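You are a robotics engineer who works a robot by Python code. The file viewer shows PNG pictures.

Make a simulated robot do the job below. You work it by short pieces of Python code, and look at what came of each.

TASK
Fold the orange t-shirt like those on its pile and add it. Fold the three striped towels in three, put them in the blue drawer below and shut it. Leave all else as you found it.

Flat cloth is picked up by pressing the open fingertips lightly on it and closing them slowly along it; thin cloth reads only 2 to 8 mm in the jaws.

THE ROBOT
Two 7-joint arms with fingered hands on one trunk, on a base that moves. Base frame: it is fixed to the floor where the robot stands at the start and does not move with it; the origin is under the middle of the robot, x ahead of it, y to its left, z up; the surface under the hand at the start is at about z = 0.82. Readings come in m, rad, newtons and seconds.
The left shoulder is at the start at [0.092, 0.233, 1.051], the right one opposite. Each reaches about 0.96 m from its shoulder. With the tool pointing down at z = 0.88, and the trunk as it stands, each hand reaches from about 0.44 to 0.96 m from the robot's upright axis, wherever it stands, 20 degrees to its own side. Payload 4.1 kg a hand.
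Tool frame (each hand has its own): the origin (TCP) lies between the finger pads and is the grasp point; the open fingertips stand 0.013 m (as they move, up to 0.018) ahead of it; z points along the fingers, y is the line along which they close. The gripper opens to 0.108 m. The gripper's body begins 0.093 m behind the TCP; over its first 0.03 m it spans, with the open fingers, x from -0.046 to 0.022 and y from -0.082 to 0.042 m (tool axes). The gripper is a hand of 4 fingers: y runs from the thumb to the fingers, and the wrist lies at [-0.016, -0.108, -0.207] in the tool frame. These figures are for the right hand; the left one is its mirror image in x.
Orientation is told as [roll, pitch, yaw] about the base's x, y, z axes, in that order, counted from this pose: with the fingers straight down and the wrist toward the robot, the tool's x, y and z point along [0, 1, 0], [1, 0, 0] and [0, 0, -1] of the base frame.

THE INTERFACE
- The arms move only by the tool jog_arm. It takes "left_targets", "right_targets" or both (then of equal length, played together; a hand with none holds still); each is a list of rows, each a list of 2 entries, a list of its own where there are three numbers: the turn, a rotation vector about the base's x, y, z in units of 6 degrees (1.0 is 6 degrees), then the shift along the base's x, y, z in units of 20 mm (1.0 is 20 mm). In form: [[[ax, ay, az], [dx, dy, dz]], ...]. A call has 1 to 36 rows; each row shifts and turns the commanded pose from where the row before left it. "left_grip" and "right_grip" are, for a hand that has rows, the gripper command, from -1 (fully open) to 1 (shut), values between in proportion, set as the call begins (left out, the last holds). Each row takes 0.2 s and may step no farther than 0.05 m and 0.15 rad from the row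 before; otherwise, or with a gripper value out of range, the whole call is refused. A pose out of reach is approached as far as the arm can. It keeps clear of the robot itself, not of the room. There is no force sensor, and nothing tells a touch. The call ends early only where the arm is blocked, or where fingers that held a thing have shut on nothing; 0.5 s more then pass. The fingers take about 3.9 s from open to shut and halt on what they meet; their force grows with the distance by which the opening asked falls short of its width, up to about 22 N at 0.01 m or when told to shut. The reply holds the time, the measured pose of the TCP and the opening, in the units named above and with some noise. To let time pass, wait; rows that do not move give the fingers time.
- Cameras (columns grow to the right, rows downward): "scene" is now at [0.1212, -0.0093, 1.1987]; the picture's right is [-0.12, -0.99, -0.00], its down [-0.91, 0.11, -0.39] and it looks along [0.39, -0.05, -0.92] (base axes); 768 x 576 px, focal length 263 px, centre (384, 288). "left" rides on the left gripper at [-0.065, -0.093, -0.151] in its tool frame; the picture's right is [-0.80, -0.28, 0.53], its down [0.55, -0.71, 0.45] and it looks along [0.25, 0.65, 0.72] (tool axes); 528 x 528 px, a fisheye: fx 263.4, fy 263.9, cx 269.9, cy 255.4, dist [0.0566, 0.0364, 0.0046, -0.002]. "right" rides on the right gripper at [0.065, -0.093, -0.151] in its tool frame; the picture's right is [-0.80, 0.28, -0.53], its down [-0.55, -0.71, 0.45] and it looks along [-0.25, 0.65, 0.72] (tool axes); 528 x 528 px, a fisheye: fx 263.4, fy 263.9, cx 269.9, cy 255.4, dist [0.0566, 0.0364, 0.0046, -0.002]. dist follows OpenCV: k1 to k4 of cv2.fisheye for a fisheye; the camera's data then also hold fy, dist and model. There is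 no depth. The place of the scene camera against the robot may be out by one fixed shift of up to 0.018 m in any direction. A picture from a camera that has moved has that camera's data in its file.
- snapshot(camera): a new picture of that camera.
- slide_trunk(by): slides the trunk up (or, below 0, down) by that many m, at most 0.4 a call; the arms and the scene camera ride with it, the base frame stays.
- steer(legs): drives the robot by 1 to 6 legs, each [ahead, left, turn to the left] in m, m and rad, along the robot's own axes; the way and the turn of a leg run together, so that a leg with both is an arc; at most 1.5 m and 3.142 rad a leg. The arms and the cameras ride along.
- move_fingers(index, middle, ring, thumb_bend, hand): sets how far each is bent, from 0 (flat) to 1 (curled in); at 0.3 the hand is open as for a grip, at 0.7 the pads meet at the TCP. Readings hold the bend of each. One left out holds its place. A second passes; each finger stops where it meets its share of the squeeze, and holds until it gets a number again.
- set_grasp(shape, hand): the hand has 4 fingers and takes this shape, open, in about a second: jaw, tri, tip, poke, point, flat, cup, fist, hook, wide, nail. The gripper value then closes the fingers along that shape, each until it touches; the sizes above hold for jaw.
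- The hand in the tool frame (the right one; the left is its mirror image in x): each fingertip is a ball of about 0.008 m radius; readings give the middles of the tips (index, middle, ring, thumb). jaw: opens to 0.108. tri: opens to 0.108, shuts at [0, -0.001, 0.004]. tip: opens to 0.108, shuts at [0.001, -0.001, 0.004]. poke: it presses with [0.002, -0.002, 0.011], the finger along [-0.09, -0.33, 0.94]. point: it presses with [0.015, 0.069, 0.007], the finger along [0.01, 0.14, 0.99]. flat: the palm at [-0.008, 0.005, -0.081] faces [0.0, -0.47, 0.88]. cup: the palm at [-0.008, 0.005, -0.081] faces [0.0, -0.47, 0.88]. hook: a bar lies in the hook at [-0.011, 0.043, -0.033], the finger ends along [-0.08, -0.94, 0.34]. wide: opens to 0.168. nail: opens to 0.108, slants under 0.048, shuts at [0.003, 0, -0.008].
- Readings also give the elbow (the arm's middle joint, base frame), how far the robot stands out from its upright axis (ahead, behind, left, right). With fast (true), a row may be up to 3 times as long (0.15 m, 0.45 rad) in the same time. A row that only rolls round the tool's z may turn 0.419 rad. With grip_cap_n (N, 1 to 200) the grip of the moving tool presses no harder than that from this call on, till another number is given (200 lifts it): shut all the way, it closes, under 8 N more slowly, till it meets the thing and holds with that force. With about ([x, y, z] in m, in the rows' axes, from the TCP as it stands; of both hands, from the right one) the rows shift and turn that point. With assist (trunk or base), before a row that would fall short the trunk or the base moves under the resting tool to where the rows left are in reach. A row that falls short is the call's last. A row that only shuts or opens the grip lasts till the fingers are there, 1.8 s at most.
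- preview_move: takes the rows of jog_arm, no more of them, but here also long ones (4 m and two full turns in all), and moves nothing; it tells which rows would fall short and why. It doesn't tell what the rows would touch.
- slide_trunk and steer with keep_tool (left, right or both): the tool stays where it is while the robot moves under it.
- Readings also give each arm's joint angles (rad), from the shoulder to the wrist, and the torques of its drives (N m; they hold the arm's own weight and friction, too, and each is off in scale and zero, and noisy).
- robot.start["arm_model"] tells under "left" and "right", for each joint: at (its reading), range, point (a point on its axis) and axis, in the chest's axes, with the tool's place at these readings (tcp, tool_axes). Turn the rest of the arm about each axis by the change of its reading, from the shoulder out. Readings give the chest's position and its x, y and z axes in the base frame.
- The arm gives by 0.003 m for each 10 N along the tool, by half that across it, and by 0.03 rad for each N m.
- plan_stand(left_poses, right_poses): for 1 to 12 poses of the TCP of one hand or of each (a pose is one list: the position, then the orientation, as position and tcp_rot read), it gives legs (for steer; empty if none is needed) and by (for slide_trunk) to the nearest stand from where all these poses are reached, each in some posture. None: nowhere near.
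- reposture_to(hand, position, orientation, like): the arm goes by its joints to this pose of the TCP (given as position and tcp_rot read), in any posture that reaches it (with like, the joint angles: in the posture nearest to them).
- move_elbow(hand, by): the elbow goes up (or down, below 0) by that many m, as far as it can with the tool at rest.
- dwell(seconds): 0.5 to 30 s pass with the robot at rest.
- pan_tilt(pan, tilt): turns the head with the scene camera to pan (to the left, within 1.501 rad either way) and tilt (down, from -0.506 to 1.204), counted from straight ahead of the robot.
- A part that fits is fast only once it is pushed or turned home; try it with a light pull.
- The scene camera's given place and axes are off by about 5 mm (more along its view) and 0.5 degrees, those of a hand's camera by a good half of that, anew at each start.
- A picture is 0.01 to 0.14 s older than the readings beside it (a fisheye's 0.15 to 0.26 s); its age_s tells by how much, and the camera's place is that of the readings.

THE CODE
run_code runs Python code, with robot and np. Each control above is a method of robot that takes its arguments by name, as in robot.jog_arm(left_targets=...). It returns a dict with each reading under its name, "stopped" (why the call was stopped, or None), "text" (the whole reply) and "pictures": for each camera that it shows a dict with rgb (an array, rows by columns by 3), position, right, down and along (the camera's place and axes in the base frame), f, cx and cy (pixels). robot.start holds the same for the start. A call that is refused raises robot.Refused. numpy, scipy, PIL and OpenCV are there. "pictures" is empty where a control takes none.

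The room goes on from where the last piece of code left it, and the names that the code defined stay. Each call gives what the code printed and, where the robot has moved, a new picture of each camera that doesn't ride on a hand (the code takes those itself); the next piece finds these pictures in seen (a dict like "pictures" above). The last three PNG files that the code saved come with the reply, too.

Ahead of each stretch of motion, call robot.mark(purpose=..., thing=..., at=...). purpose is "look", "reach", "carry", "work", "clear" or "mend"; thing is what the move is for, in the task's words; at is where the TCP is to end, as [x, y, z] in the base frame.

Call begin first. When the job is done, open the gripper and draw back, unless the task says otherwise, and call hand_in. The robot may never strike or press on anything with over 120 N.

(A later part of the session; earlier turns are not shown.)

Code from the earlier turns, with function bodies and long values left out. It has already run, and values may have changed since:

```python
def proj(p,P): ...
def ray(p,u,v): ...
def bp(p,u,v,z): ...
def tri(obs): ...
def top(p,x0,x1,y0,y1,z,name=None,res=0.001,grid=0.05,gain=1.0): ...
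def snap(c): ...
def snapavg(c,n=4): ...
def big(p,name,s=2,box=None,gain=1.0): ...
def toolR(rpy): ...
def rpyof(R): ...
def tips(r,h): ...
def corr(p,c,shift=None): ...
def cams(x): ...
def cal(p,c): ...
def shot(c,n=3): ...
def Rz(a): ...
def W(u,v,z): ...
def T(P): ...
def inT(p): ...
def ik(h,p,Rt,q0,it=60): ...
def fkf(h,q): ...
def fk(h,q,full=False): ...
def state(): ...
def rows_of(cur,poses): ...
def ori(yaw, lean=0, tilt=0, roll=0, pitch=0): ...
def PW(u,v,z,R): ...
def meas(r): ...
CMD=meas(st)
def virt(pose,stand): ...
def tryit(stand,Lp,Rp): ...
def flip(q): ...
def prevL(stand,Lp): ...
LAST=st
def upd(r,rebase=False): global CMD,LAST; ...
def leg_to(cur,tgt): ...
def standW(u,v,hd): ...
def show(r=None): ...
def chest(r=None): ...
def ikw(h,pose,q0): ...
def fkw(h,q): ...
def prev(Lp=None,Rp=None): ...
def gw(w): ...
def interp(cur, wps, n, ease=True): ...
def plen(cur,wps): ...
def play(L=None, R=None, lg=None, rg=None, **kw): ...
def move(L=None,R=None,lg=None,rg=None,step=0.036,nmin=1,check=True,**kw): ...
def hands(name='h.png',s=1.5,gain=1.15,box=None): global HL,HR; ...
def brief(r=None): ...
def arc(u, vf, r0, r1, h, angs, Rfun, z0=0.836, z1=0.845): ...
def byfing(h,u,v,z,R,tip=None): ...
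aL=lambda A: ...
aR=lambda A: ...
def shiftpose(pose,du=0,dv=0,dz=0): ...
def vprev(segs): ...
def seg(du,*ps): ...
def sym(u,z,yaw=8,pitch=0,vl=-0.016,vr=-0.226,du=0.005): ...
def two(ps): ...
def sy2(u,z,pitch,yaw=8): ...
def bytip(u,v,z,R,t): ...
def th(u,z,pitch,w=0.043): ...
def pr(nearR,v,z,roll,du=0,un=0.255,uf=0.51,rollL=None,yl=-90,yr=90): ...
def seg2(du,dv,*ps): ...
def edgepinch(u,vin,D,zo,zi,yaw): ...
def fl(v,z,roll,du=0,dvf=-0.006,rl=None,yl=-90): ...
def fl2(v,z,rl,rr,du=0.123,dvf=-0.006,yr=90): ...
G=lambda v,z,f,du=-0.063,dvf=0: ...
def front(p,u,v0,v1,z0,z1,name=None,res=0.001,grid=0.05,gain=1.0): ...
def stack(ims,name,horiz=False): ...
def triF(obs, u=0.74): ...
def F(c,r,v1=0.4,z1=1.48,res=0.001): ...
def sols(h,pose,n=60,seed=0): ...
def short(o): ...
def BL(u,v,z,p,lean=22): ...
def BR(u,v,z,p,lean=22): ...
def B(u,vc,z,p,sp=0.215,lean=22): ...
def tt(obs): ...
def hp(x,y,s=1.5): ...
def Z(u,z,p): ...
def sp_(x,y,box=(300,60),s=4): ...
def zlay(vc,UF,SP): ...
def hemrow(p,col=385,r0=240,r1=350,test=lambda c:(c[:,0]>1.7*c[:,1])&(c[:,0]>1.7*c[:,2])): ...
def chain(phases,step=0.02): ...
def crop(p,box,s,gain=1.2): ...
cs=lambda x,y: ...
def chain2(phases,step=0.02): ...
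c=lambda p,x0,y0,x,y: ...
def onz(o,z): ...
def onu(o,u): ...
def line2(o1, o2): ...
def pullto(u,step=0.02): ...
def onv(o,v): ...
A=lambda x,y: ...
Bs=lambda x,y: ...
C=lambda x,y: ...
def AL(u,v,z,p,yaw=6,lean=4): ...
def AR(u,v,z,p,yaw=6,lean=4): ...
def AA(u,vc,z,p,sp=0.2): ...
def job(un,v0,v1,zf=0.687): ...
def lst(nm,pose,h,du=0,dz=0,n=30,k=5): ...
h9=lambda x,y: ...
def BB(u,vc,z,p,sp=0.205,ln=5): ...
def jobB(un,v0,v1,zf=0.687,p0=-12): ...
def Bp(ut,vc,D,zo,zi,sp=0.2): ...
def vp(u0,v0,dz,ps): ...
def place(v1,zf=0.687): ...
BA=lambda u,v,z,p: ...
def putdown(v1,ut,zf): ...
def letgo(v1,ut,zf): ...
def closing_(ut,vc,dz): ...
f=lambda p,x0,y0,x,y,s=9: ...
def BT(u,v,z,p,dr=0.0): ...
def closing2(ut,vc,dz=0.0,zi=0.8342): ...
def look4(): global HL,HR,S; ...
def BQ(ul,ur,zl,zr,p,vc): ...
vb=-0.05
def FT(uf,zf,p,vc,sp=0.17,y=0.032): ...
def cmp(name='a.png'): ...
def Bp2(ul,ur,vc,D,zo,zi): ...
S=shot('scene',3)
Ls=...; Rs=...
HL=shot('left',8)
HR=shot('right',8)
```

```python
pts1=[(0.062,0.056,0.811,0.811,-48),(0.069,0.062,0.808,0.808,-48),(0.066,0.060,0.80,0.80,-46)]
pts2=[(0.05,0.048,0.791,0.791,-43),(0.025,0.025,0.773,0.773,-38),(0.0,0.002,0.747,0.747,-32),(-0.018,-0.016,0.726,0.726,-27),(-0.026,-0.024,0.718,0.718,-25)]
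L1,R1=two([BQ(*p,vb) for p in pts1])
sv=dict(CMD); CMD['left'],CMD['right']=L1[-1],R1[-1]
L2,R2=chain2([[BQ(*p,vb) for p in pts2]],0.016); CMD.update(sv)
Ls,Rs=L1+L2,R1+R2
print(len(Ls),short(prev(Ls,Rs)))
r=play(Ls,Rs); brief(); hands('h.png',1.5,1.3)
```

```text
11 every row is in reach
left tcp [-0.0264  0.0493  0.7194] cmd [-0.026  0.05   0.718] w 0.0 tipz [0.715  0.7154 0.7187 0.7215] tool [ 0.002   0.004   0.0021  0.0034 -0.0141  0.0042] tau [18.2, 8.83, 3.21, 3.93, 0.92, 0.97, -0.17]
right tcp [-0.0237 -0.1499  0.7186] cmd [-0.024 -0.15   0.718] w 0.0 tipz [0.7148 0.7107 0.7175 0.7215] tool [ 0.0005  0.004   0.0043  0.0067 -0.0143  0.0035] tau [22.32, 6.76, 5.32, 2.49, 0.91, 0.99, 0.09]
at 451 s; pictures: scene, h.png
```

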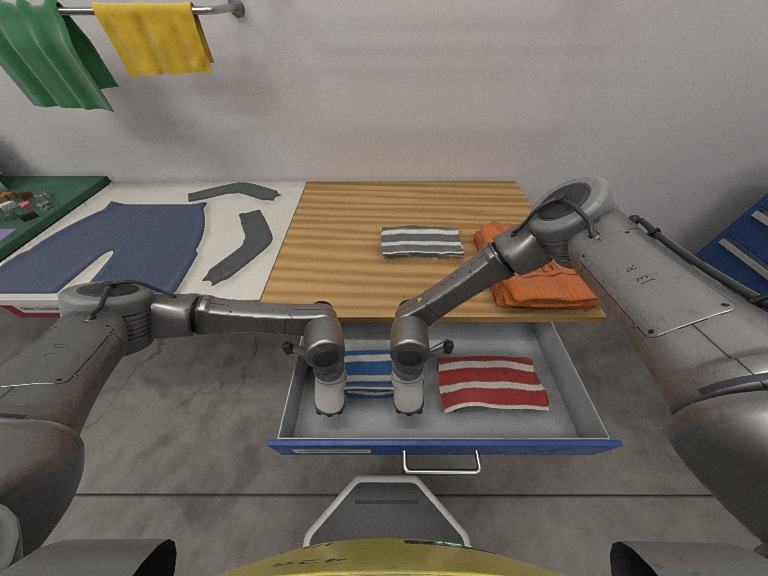

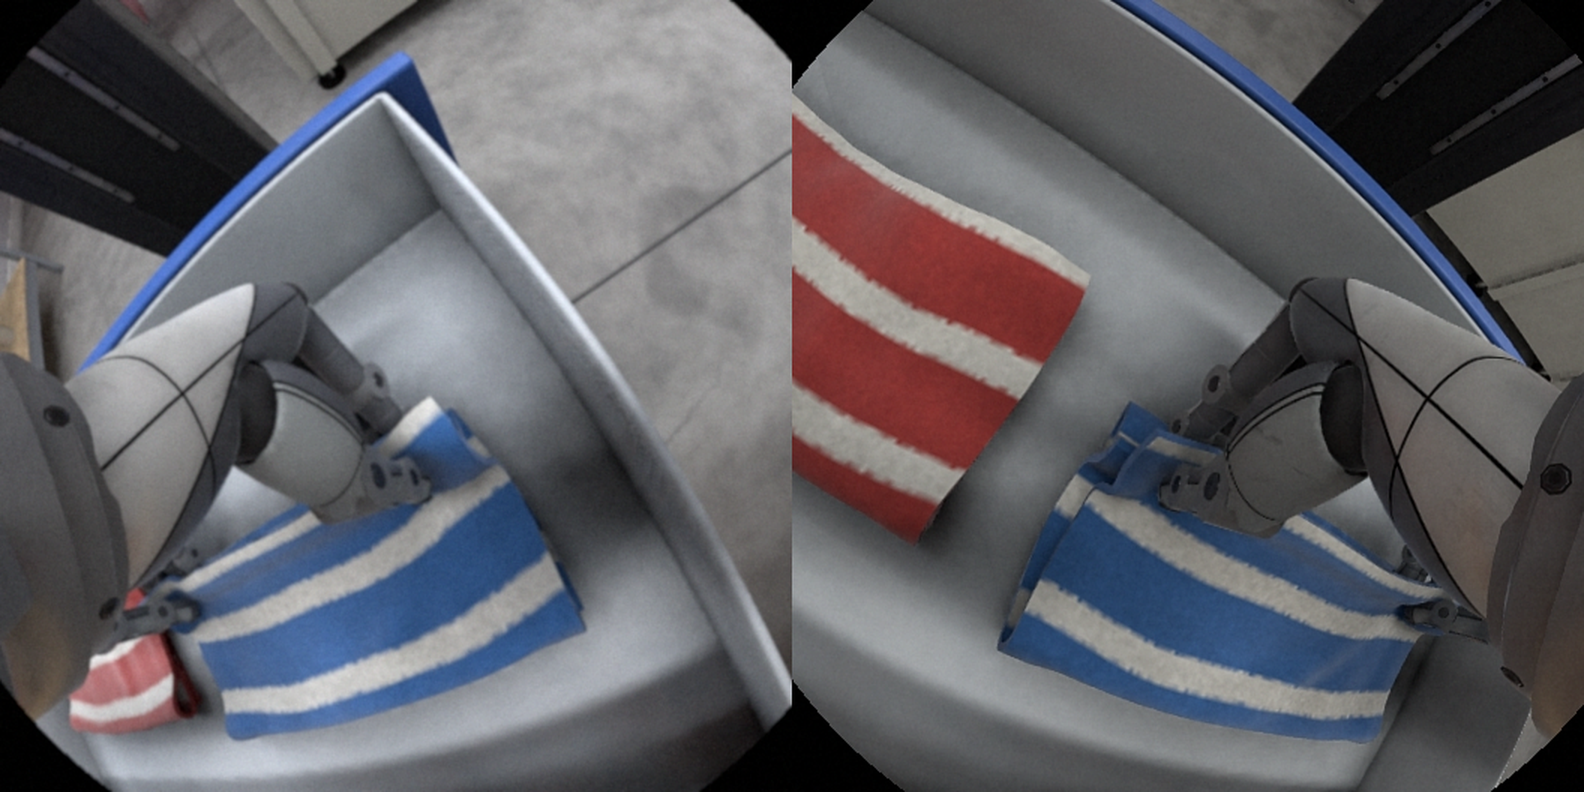

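```python
robot.mark(purpose='clear',thing='blue striped towel',at=list(W(-0.02,vb+0.1,0.81)))
rel=[BQ(-0.028-0.0012*k,-0.026-0.0012*k,z,z,p,vb) for k,(z,p) in enumerate([(0.718,-23),(0.718,-21),(0.718,-19),(0.718,-18),(0.718,-17),(0.718,-16),(0.718,-15),(0.719,-15),(0.721,-15)])]
Ls,Rs=two(rel); r=play(Ls,Rs,gw(0.048),gw(0.048)); brief(); hands('h.png',1.5,1.3)
```

```text
left tcp [-0.0376  0.0497  0.722 ] cmd [-0.0376  0.05    0.721 ] w 0.0482 tipz [0.7103 0.7099 0.714  0.7276] tool [ 0.0314  0.0036  0.0324  0.0037 -0.0316  0.0028] tau [20.29, 7.31, 4.0, 3.6, 1.1, 0.36, -0.2]
right tcp [-0.0351 -0.15    0.7214] cmd [-0.0356 -0.15    0.721 ] w 0.0485 tipz [0.7093 0.7089 0.7131 0.7275] tool [ 0.0308  0.0042  0.0325  0.0041 -0.032   0.0024] tau [24.17, 4.96, 7.61, 2.37, 1.12, 0.59, -0.02]
at 454 s; pictures: scene, h.png
```

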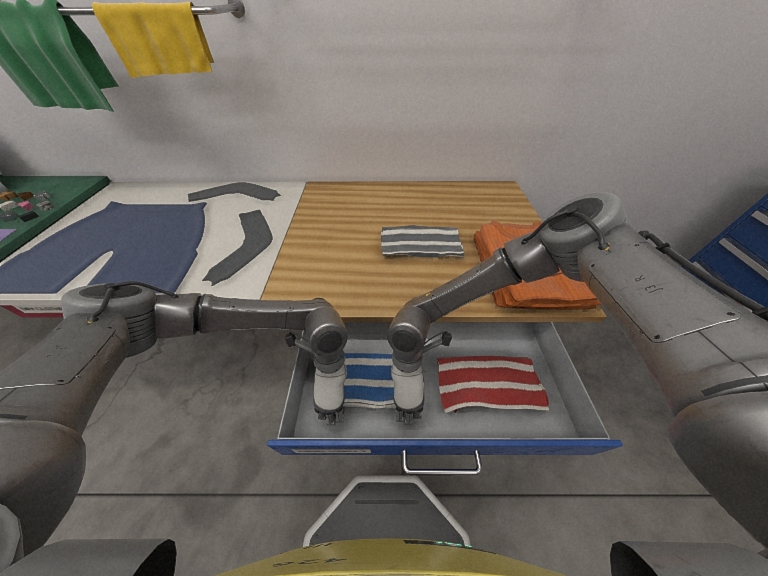

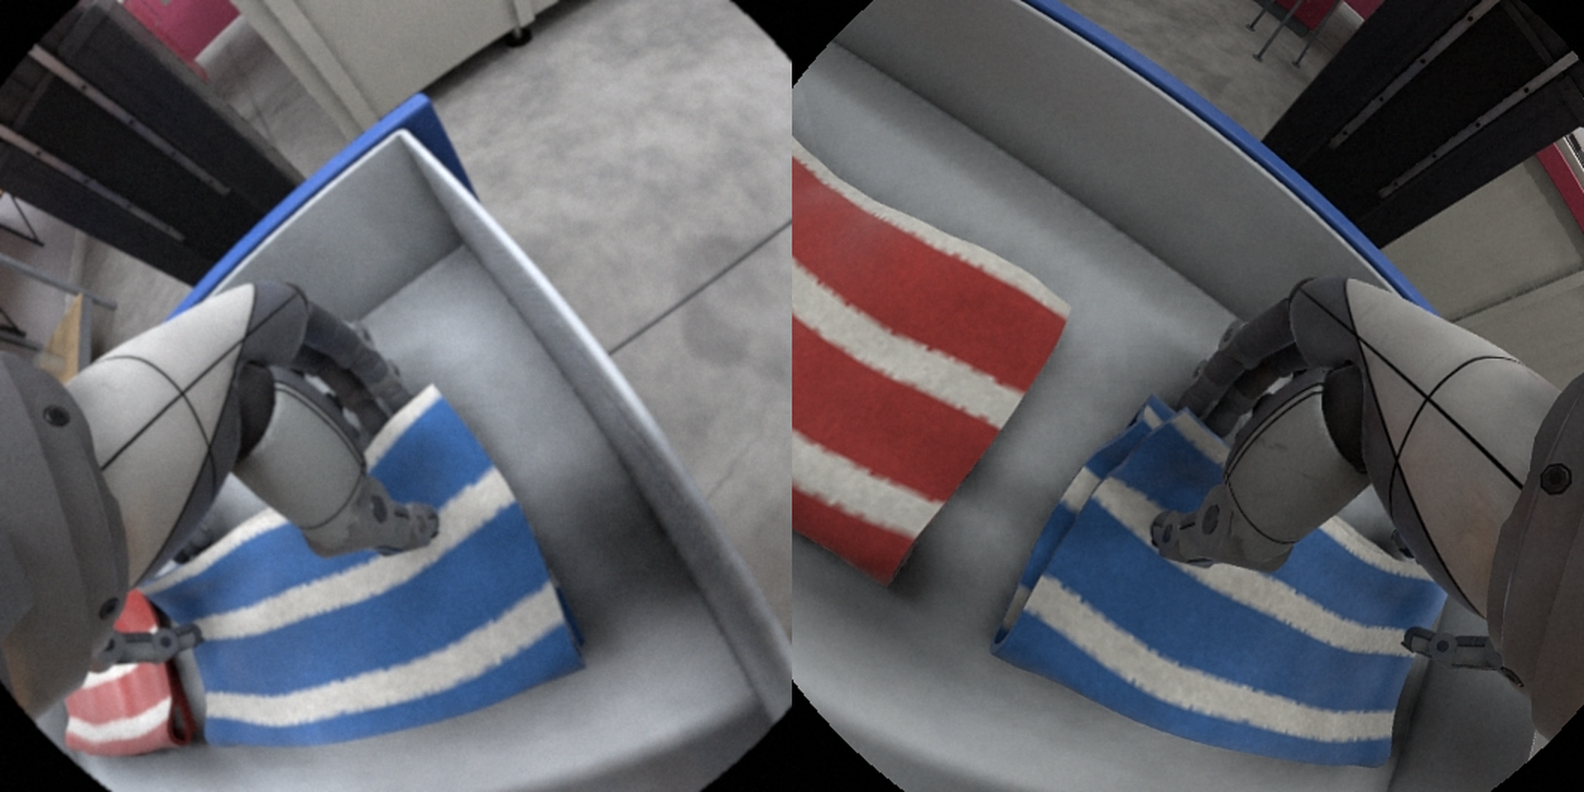

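```python
Ls,Rs=chain2([[BQ(-0.05,-0.05,0.722,0.722,-14,vb),BQ(-0.059,-0.059,0.728,0.728,-13,vb),BQ(-0.06,-0.06,0.75,0.75,-13,vb),BQ(-0.035,-0.035,0.82,0.82,-14,vb-0.02),BQ(0.04,0.04,0.90,0.90,-15,vb-0.07),BQ(0.10,0.10,0.925,0.925,-15,vb-0.11)]],0.025)
print(len(Ls),short(prev(Ls,Rs)))
r=play(Ls,Rs); brief(); hands('h.png',1.5,1.3); S=shot('scene',3)
stack([top(inT(S),-0.15,0.15,-0.57,0.15,0.70,res=0.0005,gain=1.3),top(inT(HL),-0.15,0.15,-0.57,0.15,0.70,res=0.0005,gain=1.3)],'a.png')
```

```text
13 every row is in reach
left tcp [ 0.0994 -0.061   0.9259] cmd [ 0.1   -0.06   0.925] w 0.0482 tipz [0.9143 0.9139 0.9179 0.9314] tool [ 0.0314  0.0036  0.0324  0.0037 -0.0316  0.0028] tau [25.95, 8.28, 5.93, 2.04, 0.98, 0.31, -0.3]
right tcp [ 0.1004 -0.2609  0.9255] cmd [ 0.1   -0.26   0.925] w 0.0485 tipz [0.9136 0.9133 0.9175 0.9314] tool [ 0.0308  0.0042  0.0325  0.0041 -0.032   0.0024] tau [25.65, 6.82, 8.43, -0.07, 1.02, 0.6, 0.04]
at 457 s; pictures: scene, h.png, a.png
```

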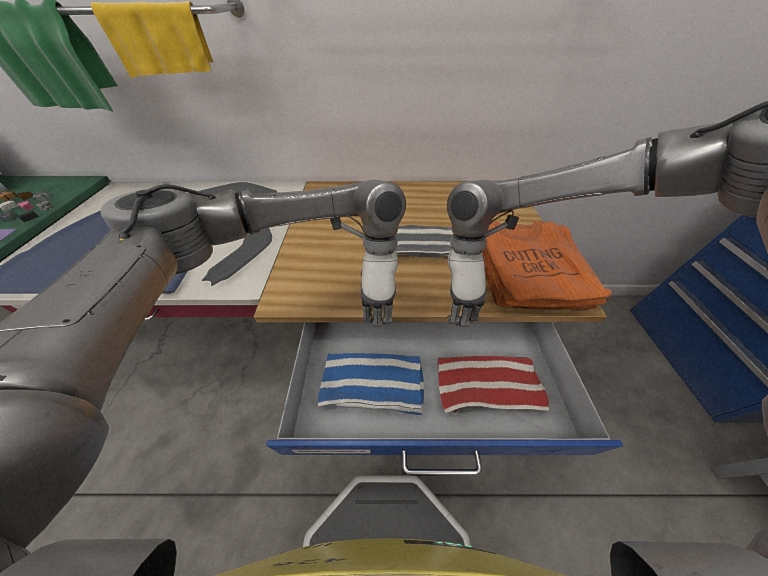

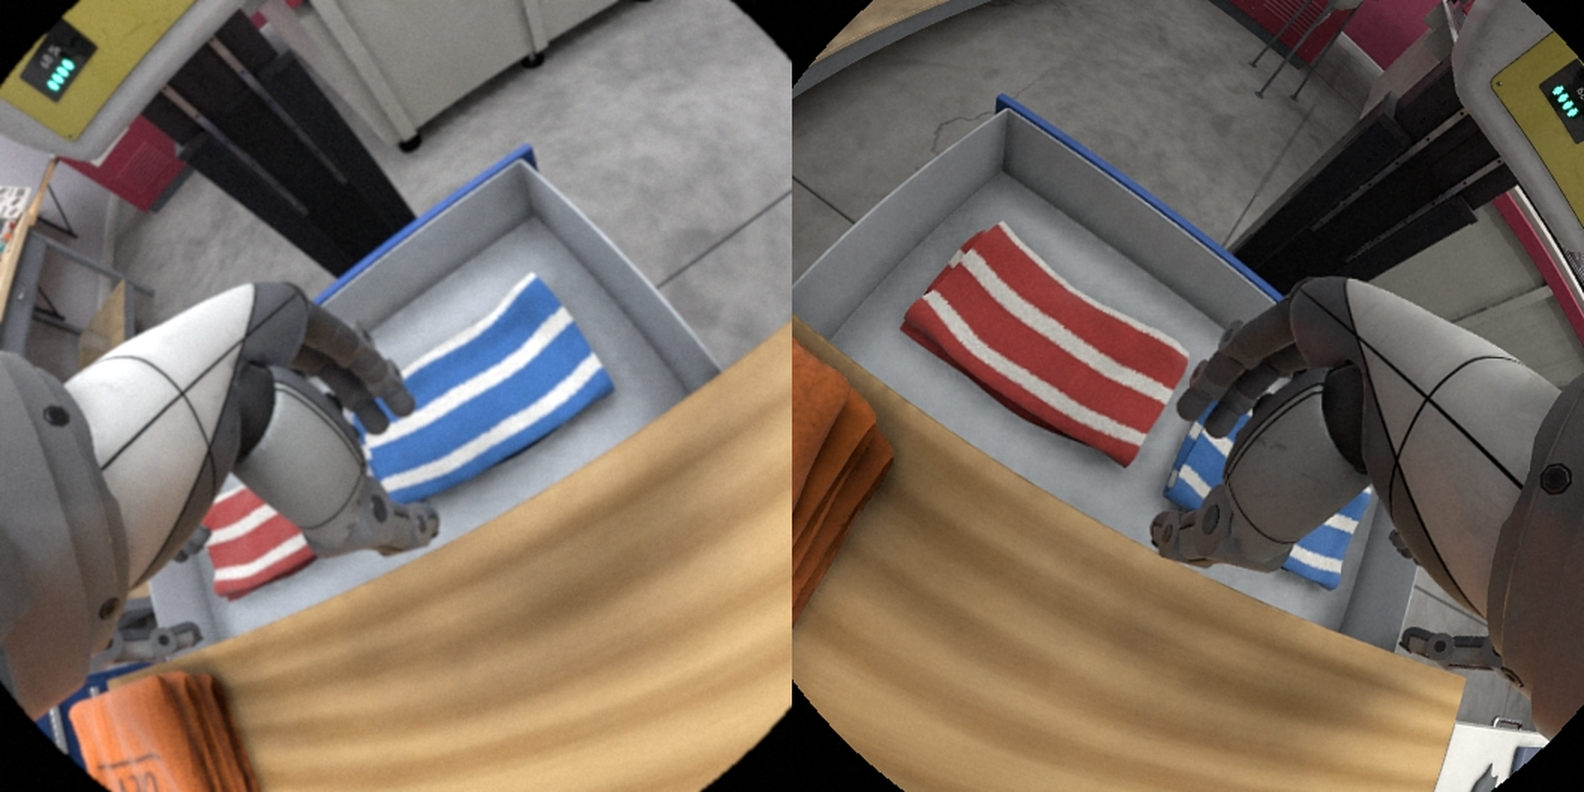

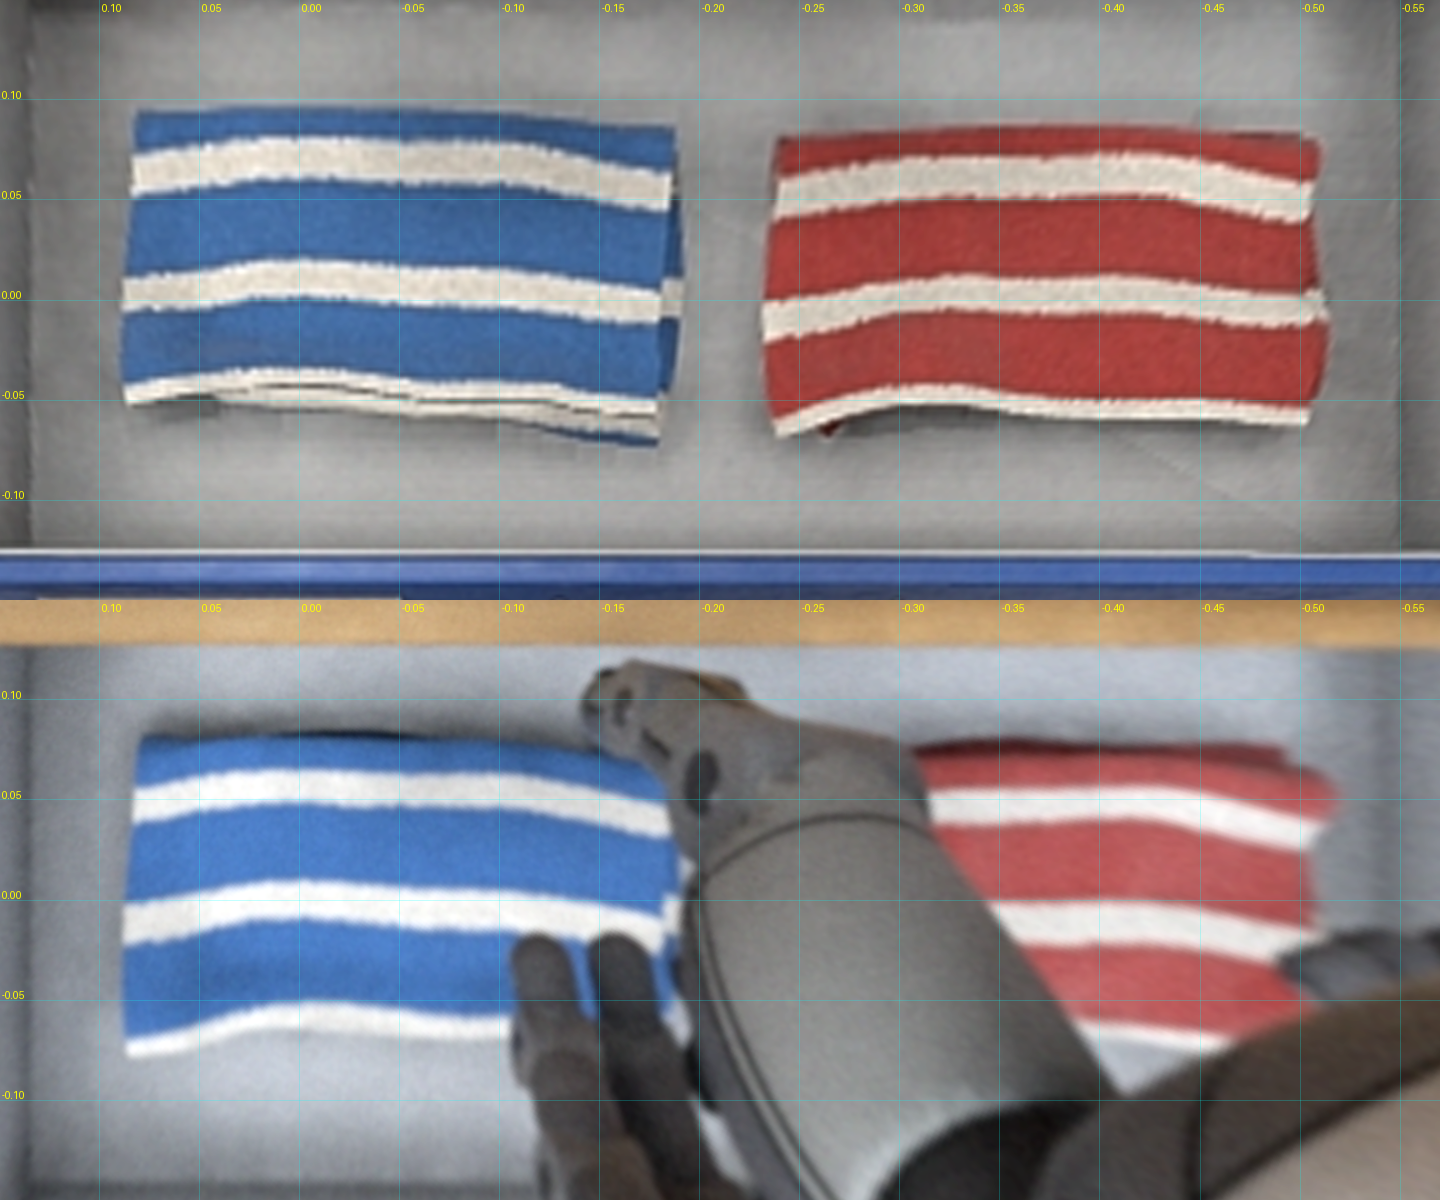

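```python
S=shot('scene',8); HR=shot('right',6); HL=shot('left',6)
crop(S,(310,345,560,425),6.4,1.4).save('a.png')
stack([crop(HR,(60,135,300,345),4,1.8),crop(HL,(260,170,420,345),4.8,1.3)],'b.png',True)
stack([crop(HL,(70,0,300,200),3.5,2.5),crop(HR,(280,0,510,200),3.5,3.0)],'c.png',True)
```

```text
at 457 s; pictures: a.png, b.png, c.png
```

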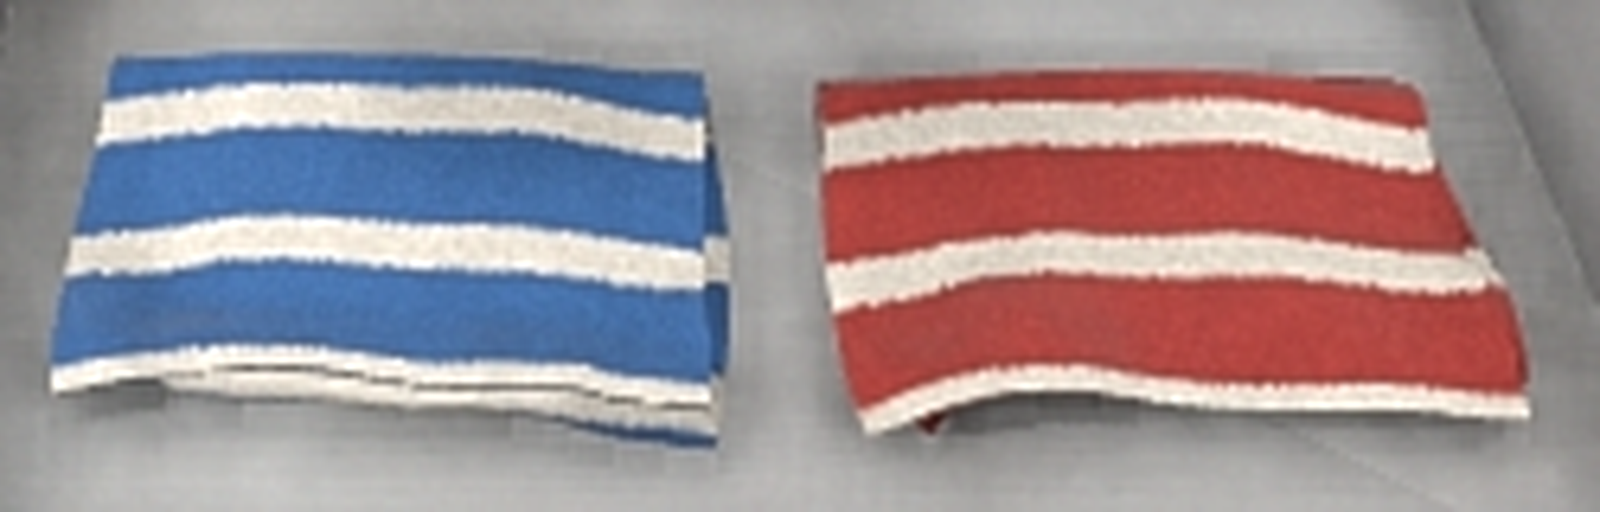

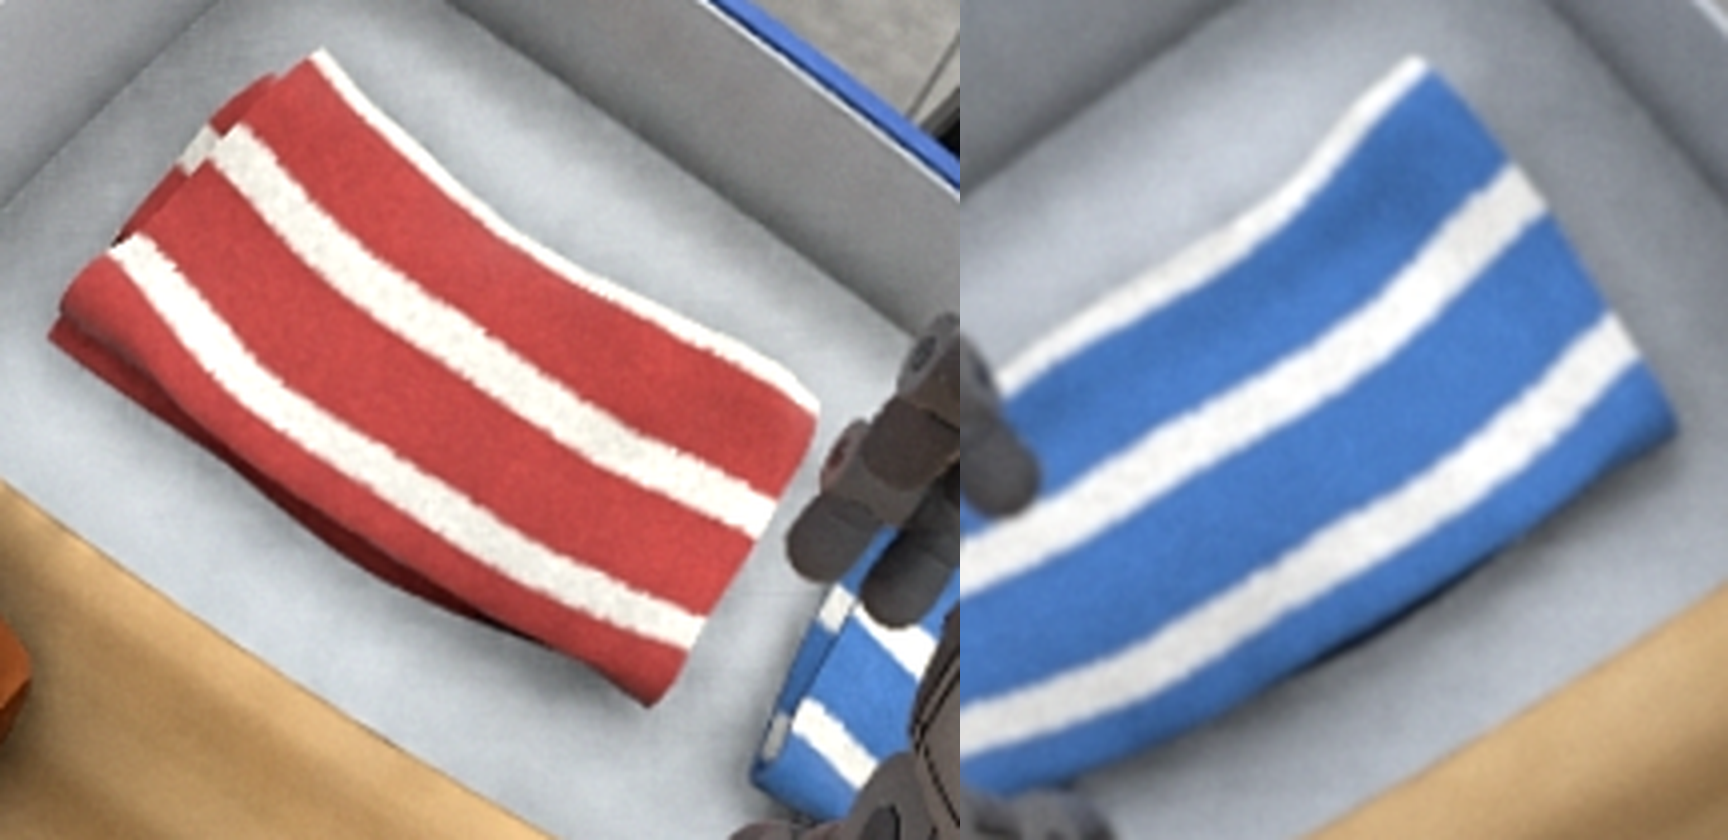

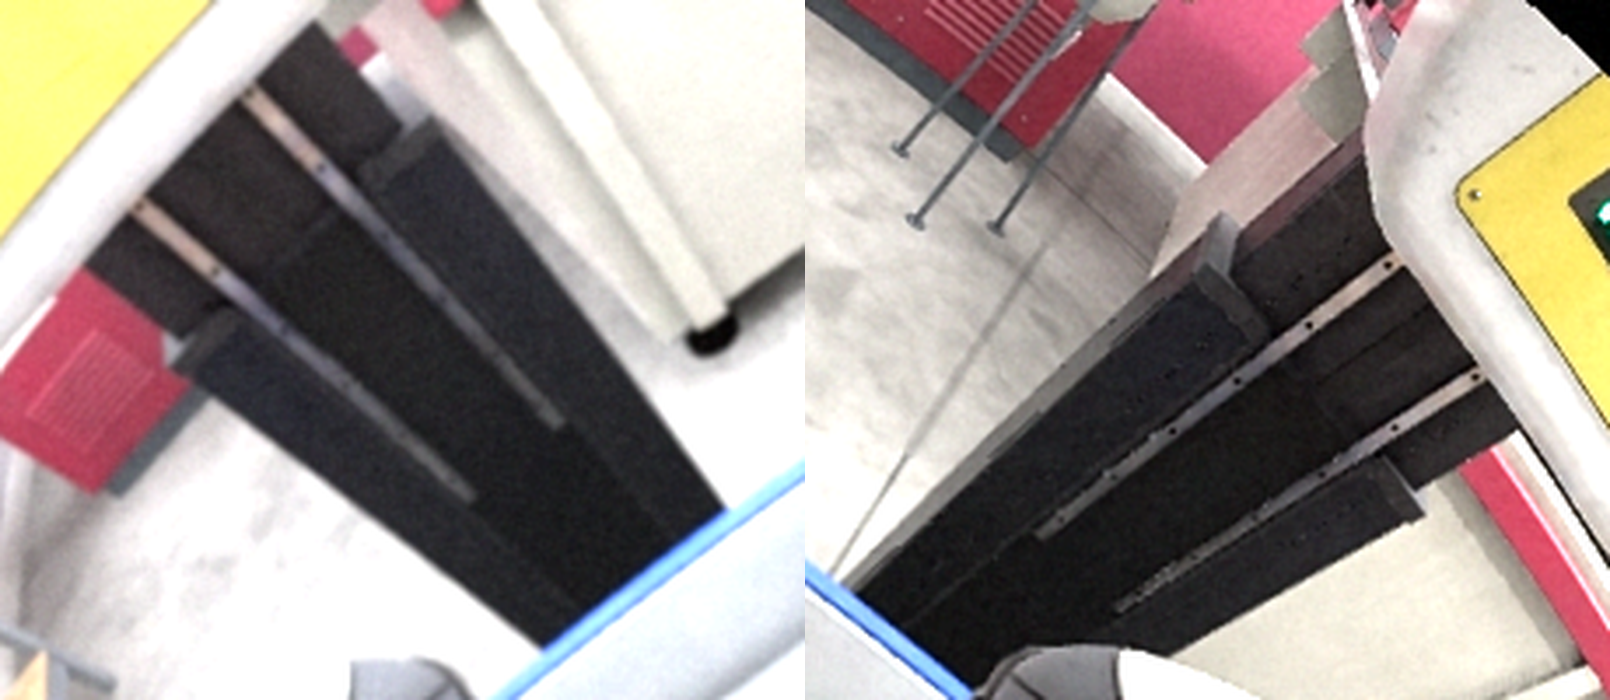

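```python
print(tt([f(HL,70,0,562,425,3.5),f(HR,280,0,1118-805,607,3.5)]))
print(tt([f(HL,70,0,472,497,3.5),f(HR,280,0,1038-805,537,3.5)]))
print(tt([f(HL,70,0,432,115,3.5),f(HR,280,0,1418-805,490,3.5)]))
b=T([*LAST['robot x, y, heading'][:2],0]); print(b)
vg=-0.205
for u0 in (-0.36,-0.33,-0.30,-0.28):
    ps=[BA(0.22,vg,0.92,-15),Bp(0.412,vg,0.064,0.8578,0.8645),Bp(0.412,vg,0.064,0.8278,0.8345),closing2(0.412,vg)[-1],BA(0.39,vg,0.9,-32),BA(0.40,vg,1.0,-48)]
    print(u0,vp(u0,b[1],0,ps))
```

```text
(array([-0.4914, -0.0424,  0.6525]), [[0.3, 0.4], [0.3, -0.3]])
(array([-0.4888, -0.1352,  0.654 ]), [[0.7, 0.9], [0.8, -0.8]])
(array([-0.529 ,  0.0278,  0.8925]), [[-0.5, -0.5], [-0.5, 0.4]])
[-0.4236 -0.0936  0.    ]
-0.36 left hand would fall short: row 2, 3, 4, 5 (row 2: joint 4 at its end (1 is at the shoulder); short by 0.066 m and 0.052 rad; another posture of the a | right hand would fall short: row 2, 3, 4 (row 2: joint 4 at its end (1 is at the shoulder); short by 0.027 m and 0.017 rad; another posture of the arm
-0.33 left hand would fall short: row 2, 3, 4 (row 2: joint 4 at its end (1 is at the shoulder); short by 0.042 m and 0.035 rad; another posture of the arm  | right hand would fall short: row 3 (row 3: joint 3 at its end (1 is at the shoulder); short by 0.03 m and 0.0 rad; another posture of the arm reaches 
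-0.3 left hand would fall short: row 2, 3, 4 (row 2: joint 4 at its end (1 is at the shoulder); short by 0.018 m and 0.017 rad; another posture of the arm 
-0.28 left hand would fall short: row 3 (row 3: joint 3 at its end (1 is at the shoulder); short by 0.021 m and 0.0 rad; another posture of the arm reaches
at 457 s; pictures: scene
```

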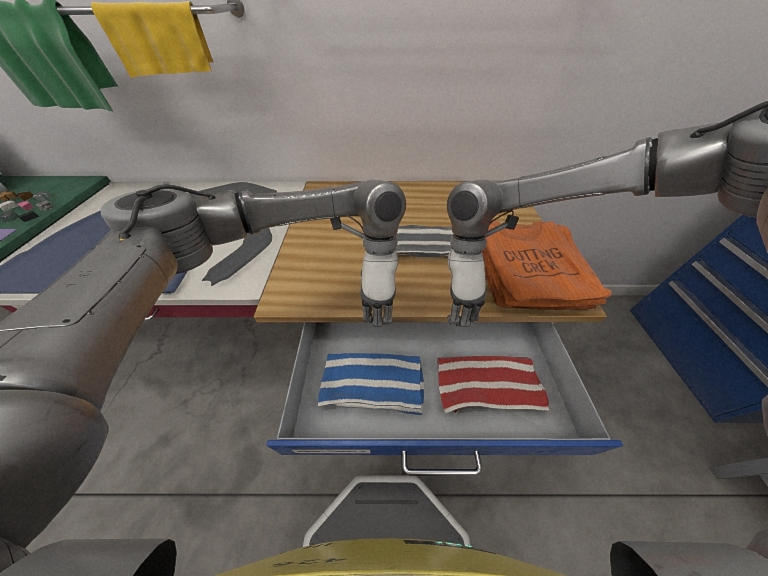

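```python
ps=[BA(0.25,vg,0.92,-15),Bp(0.412,vg,0.064,0.8578,0.8645),Bp(0.412,vg,0.064,0.8278,0.8345),closing2(0.412,vg)[-1],BA(0.39,vg,0.9,-32),BA(0.40,vg,1.0,-48),BA(0.28,vg,1.0,-48)]
for u0,v0 in ((-0.26,-0.094),(-0.24,-0.094),(-0.22,-0.094),(-0.28,-0.15),(-0.26,-0.15),(-0.24,-0.15),(-0.28,-0.2),(-0.26,-0.2),(-0.24,-0.2)):
    print(u0,v0,vp(u0,v0,0,ps))
```

```text
-0.26 -0.094 every row is in reach
-0.24 -0.094 every row is in reach
-0.22 -0.094 every row is in reach
-0.28 -0.15 every row is in reach
-0.26 -0.15 every row is in reach
-0.24 -0.15 every row is in reach
-0.28 -0.2 every row is in reach
-0.26 -0.2 every row is in reach
-0.24 -0.2 every row is in reach
at 457 s; pictures: scene
```

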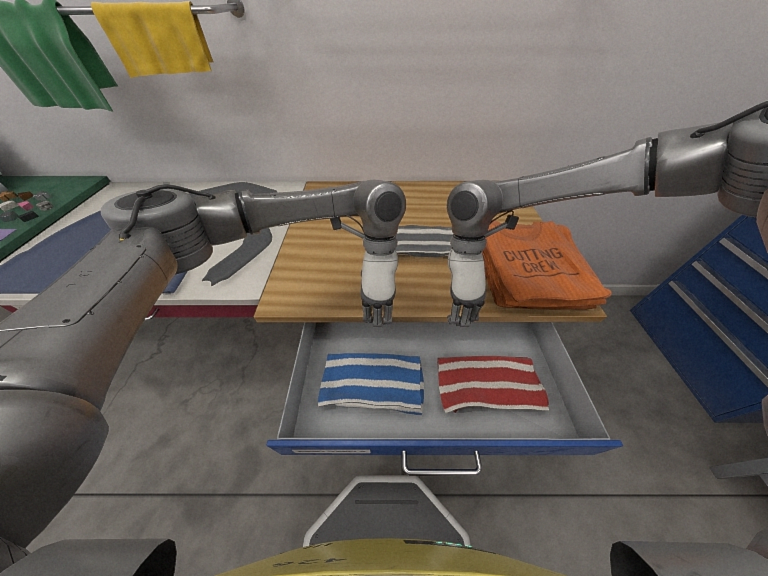

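```python
robot.mark(purpose='reach',thing='grey striped towel',at=list(Bp(0.412,vg,0.064,0.8278,0.8345)[0][0]))
leg=leg_to(np.array(LAST['robot x, y, heading']),standW(-0.248,-0.10,0)); print(leg)
r=upd(robot.steer(legs=[list(map(float,leg))]),rebase=True); print(r['stopped']); brief()
b=T([*LAST['robot x, y, heading'][:2],0]); print(b,LAST['robot x, y, heading'])
hands('h.png',1.5,1.3); S=shot('scene',4)
top(inT(S),0.30,0.60,-0.40,0.0,0.83,'a.png',res=0.0004,gain=1.2)
```

```text
[0.17561824600358464, -0.006499681005708582, -0.0007030625565498383]
None
left tcp [ 0.2754 -0.0683  0.9273] cmd [ 0.2754 -0.0683  0.9273] w 0.0482 tipz [0.9156 0.9153 0.9192 0.9328] tool [ 0.0314  0.0036  0.0324  0.0037 -0.0316  0.0028] tau [25.08, 6.78, 5.07, 2.05, 1.02, 0.48, -0.23]
right tcp [ 0.2761 -0.2681  0.9269] cmd [ 0.2761 -0.2681  0.9269] w 0.0485 tipz [0.9149 0.9145 0.9187 0.9329] tool [ 0.0308  0.0042  0.0325  0.0041 -0.032   0.0024] tau [24.44, 5.82, 8.61, -0.64, 1.23, 0.7, -0.02]
[-0.2449 -0.0956  0.    ] [-0.2253, -0.1355, 0.167]
at 459 s; pictures: scene, h.png, a.png
```

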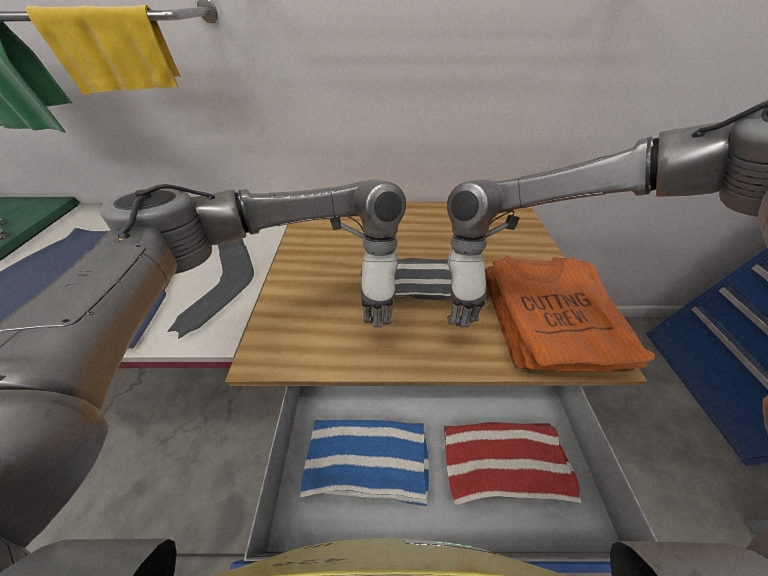

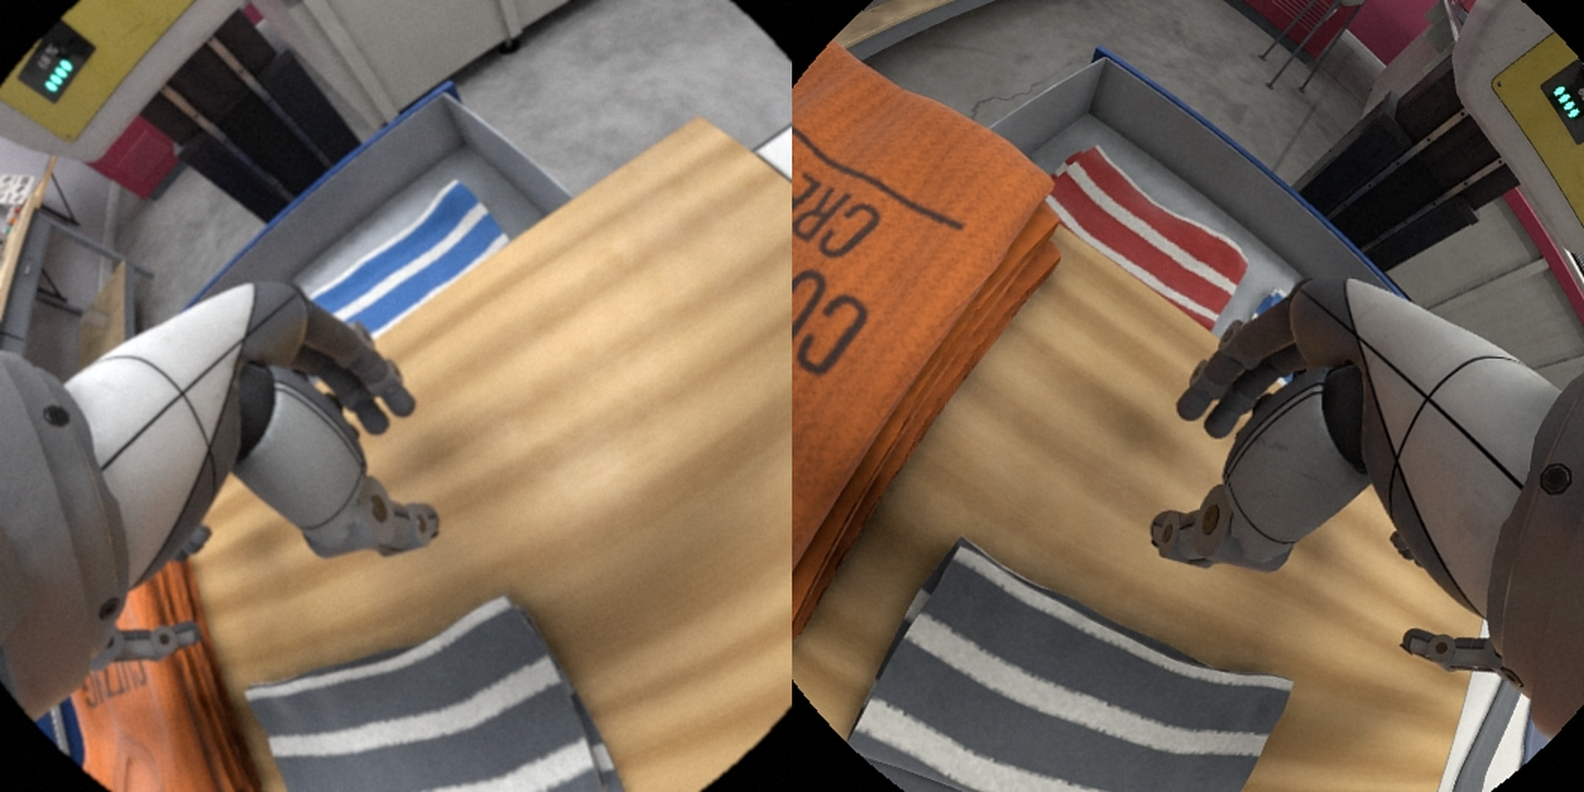

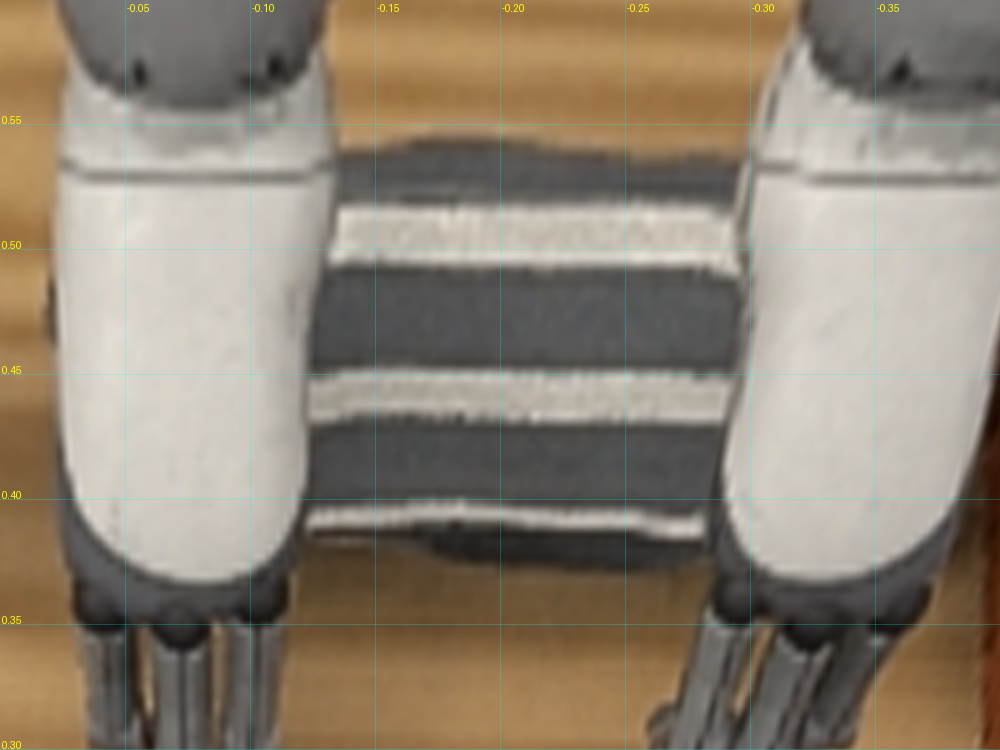

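```python
print('L hem',tt([hp(505,597),hp(1292,680)]),'R hem',tt([hp(246,690),hp(961,538)]))
HL=shot('left',5);HR=shot('right',5)
stack([top(inT(HL),0.33,0.56,-0.38,-0.02,0.835,res=0.0005,gain=1.5),top(inT(HR),0.33,0.56,-0.38,-0.02,0.835,res=0.0005,gain=2.0)],'a.png',True)
```

```text
L hem (array([ 0.3603, -0.0791,  0.8436]), [[0.1, 0.2], [0.0, -0.2]]) R hem (array([ 0.3609, -0.3395,  0.8419]), [[-0.0, 0.1], [0.0, -0.0]])
at 459 s; pictures: a.png
```

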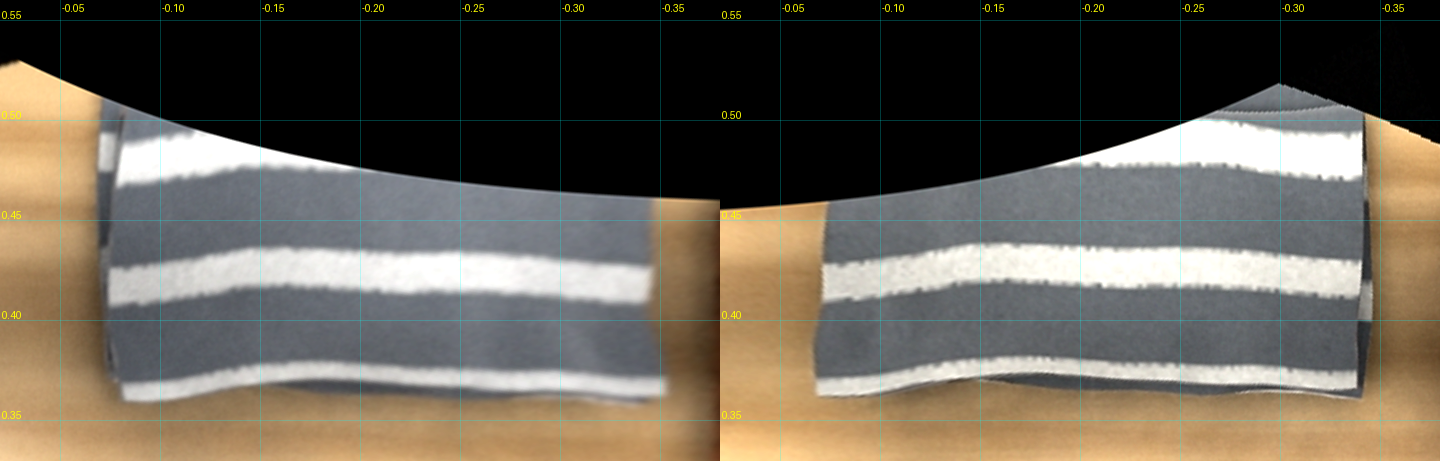

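```python
vg=-0.208; ut=0.406
Ls,Rs=chain2([[BA(0.34,vg+0.012,0.895,-10),Bp(ut,vg,0.064,0.8278+0.032,0.8345+0.032),Bp(ut,vg,0.064,0.8278+0.018,0.8345+0.018)]],0.025)
l,r_=two([Bp(ut,vg,0.064,0.8278+h,0.8345+h) for h in (0.011,0.005,0.001,0.0)]); Ls+=l; Rs+=r_
print(len(Ls),short(prev(Ls,Rs)))
r=play(Ls,Rs); brief(); hands('h.png',1.5,1.3)
```

```text
10 every row is in reach
left tcp [ 0.376  -0.1092  0.836 ] cmd [ 0.3738 -0.108   0.8351] w 0.0485 tipz [0.829  0.8288 0.8329 0.8366] tool [ 0.0314  0.0036  0.0324  0.0037 -0.0316  0.0028] tau [26.58, 6.46, 2.66, 1.49, 0.78, 0.22, -0.26]
right tcp [ 0.3756 -0.3084  0.8365] cmd [ 0.3738 -0.308   0.8351] w 0.0485 tipz [0.8291 0.829  0.8333 0.8375] tool [ 0.0308  0.0042  0.0325  0.0041 -0.032   0.0024] tau [25.11, 5.62, 5.44, -1.32, 0.8, 0.07, -0.13]
at 461 s; pictures: scene, h.png
```

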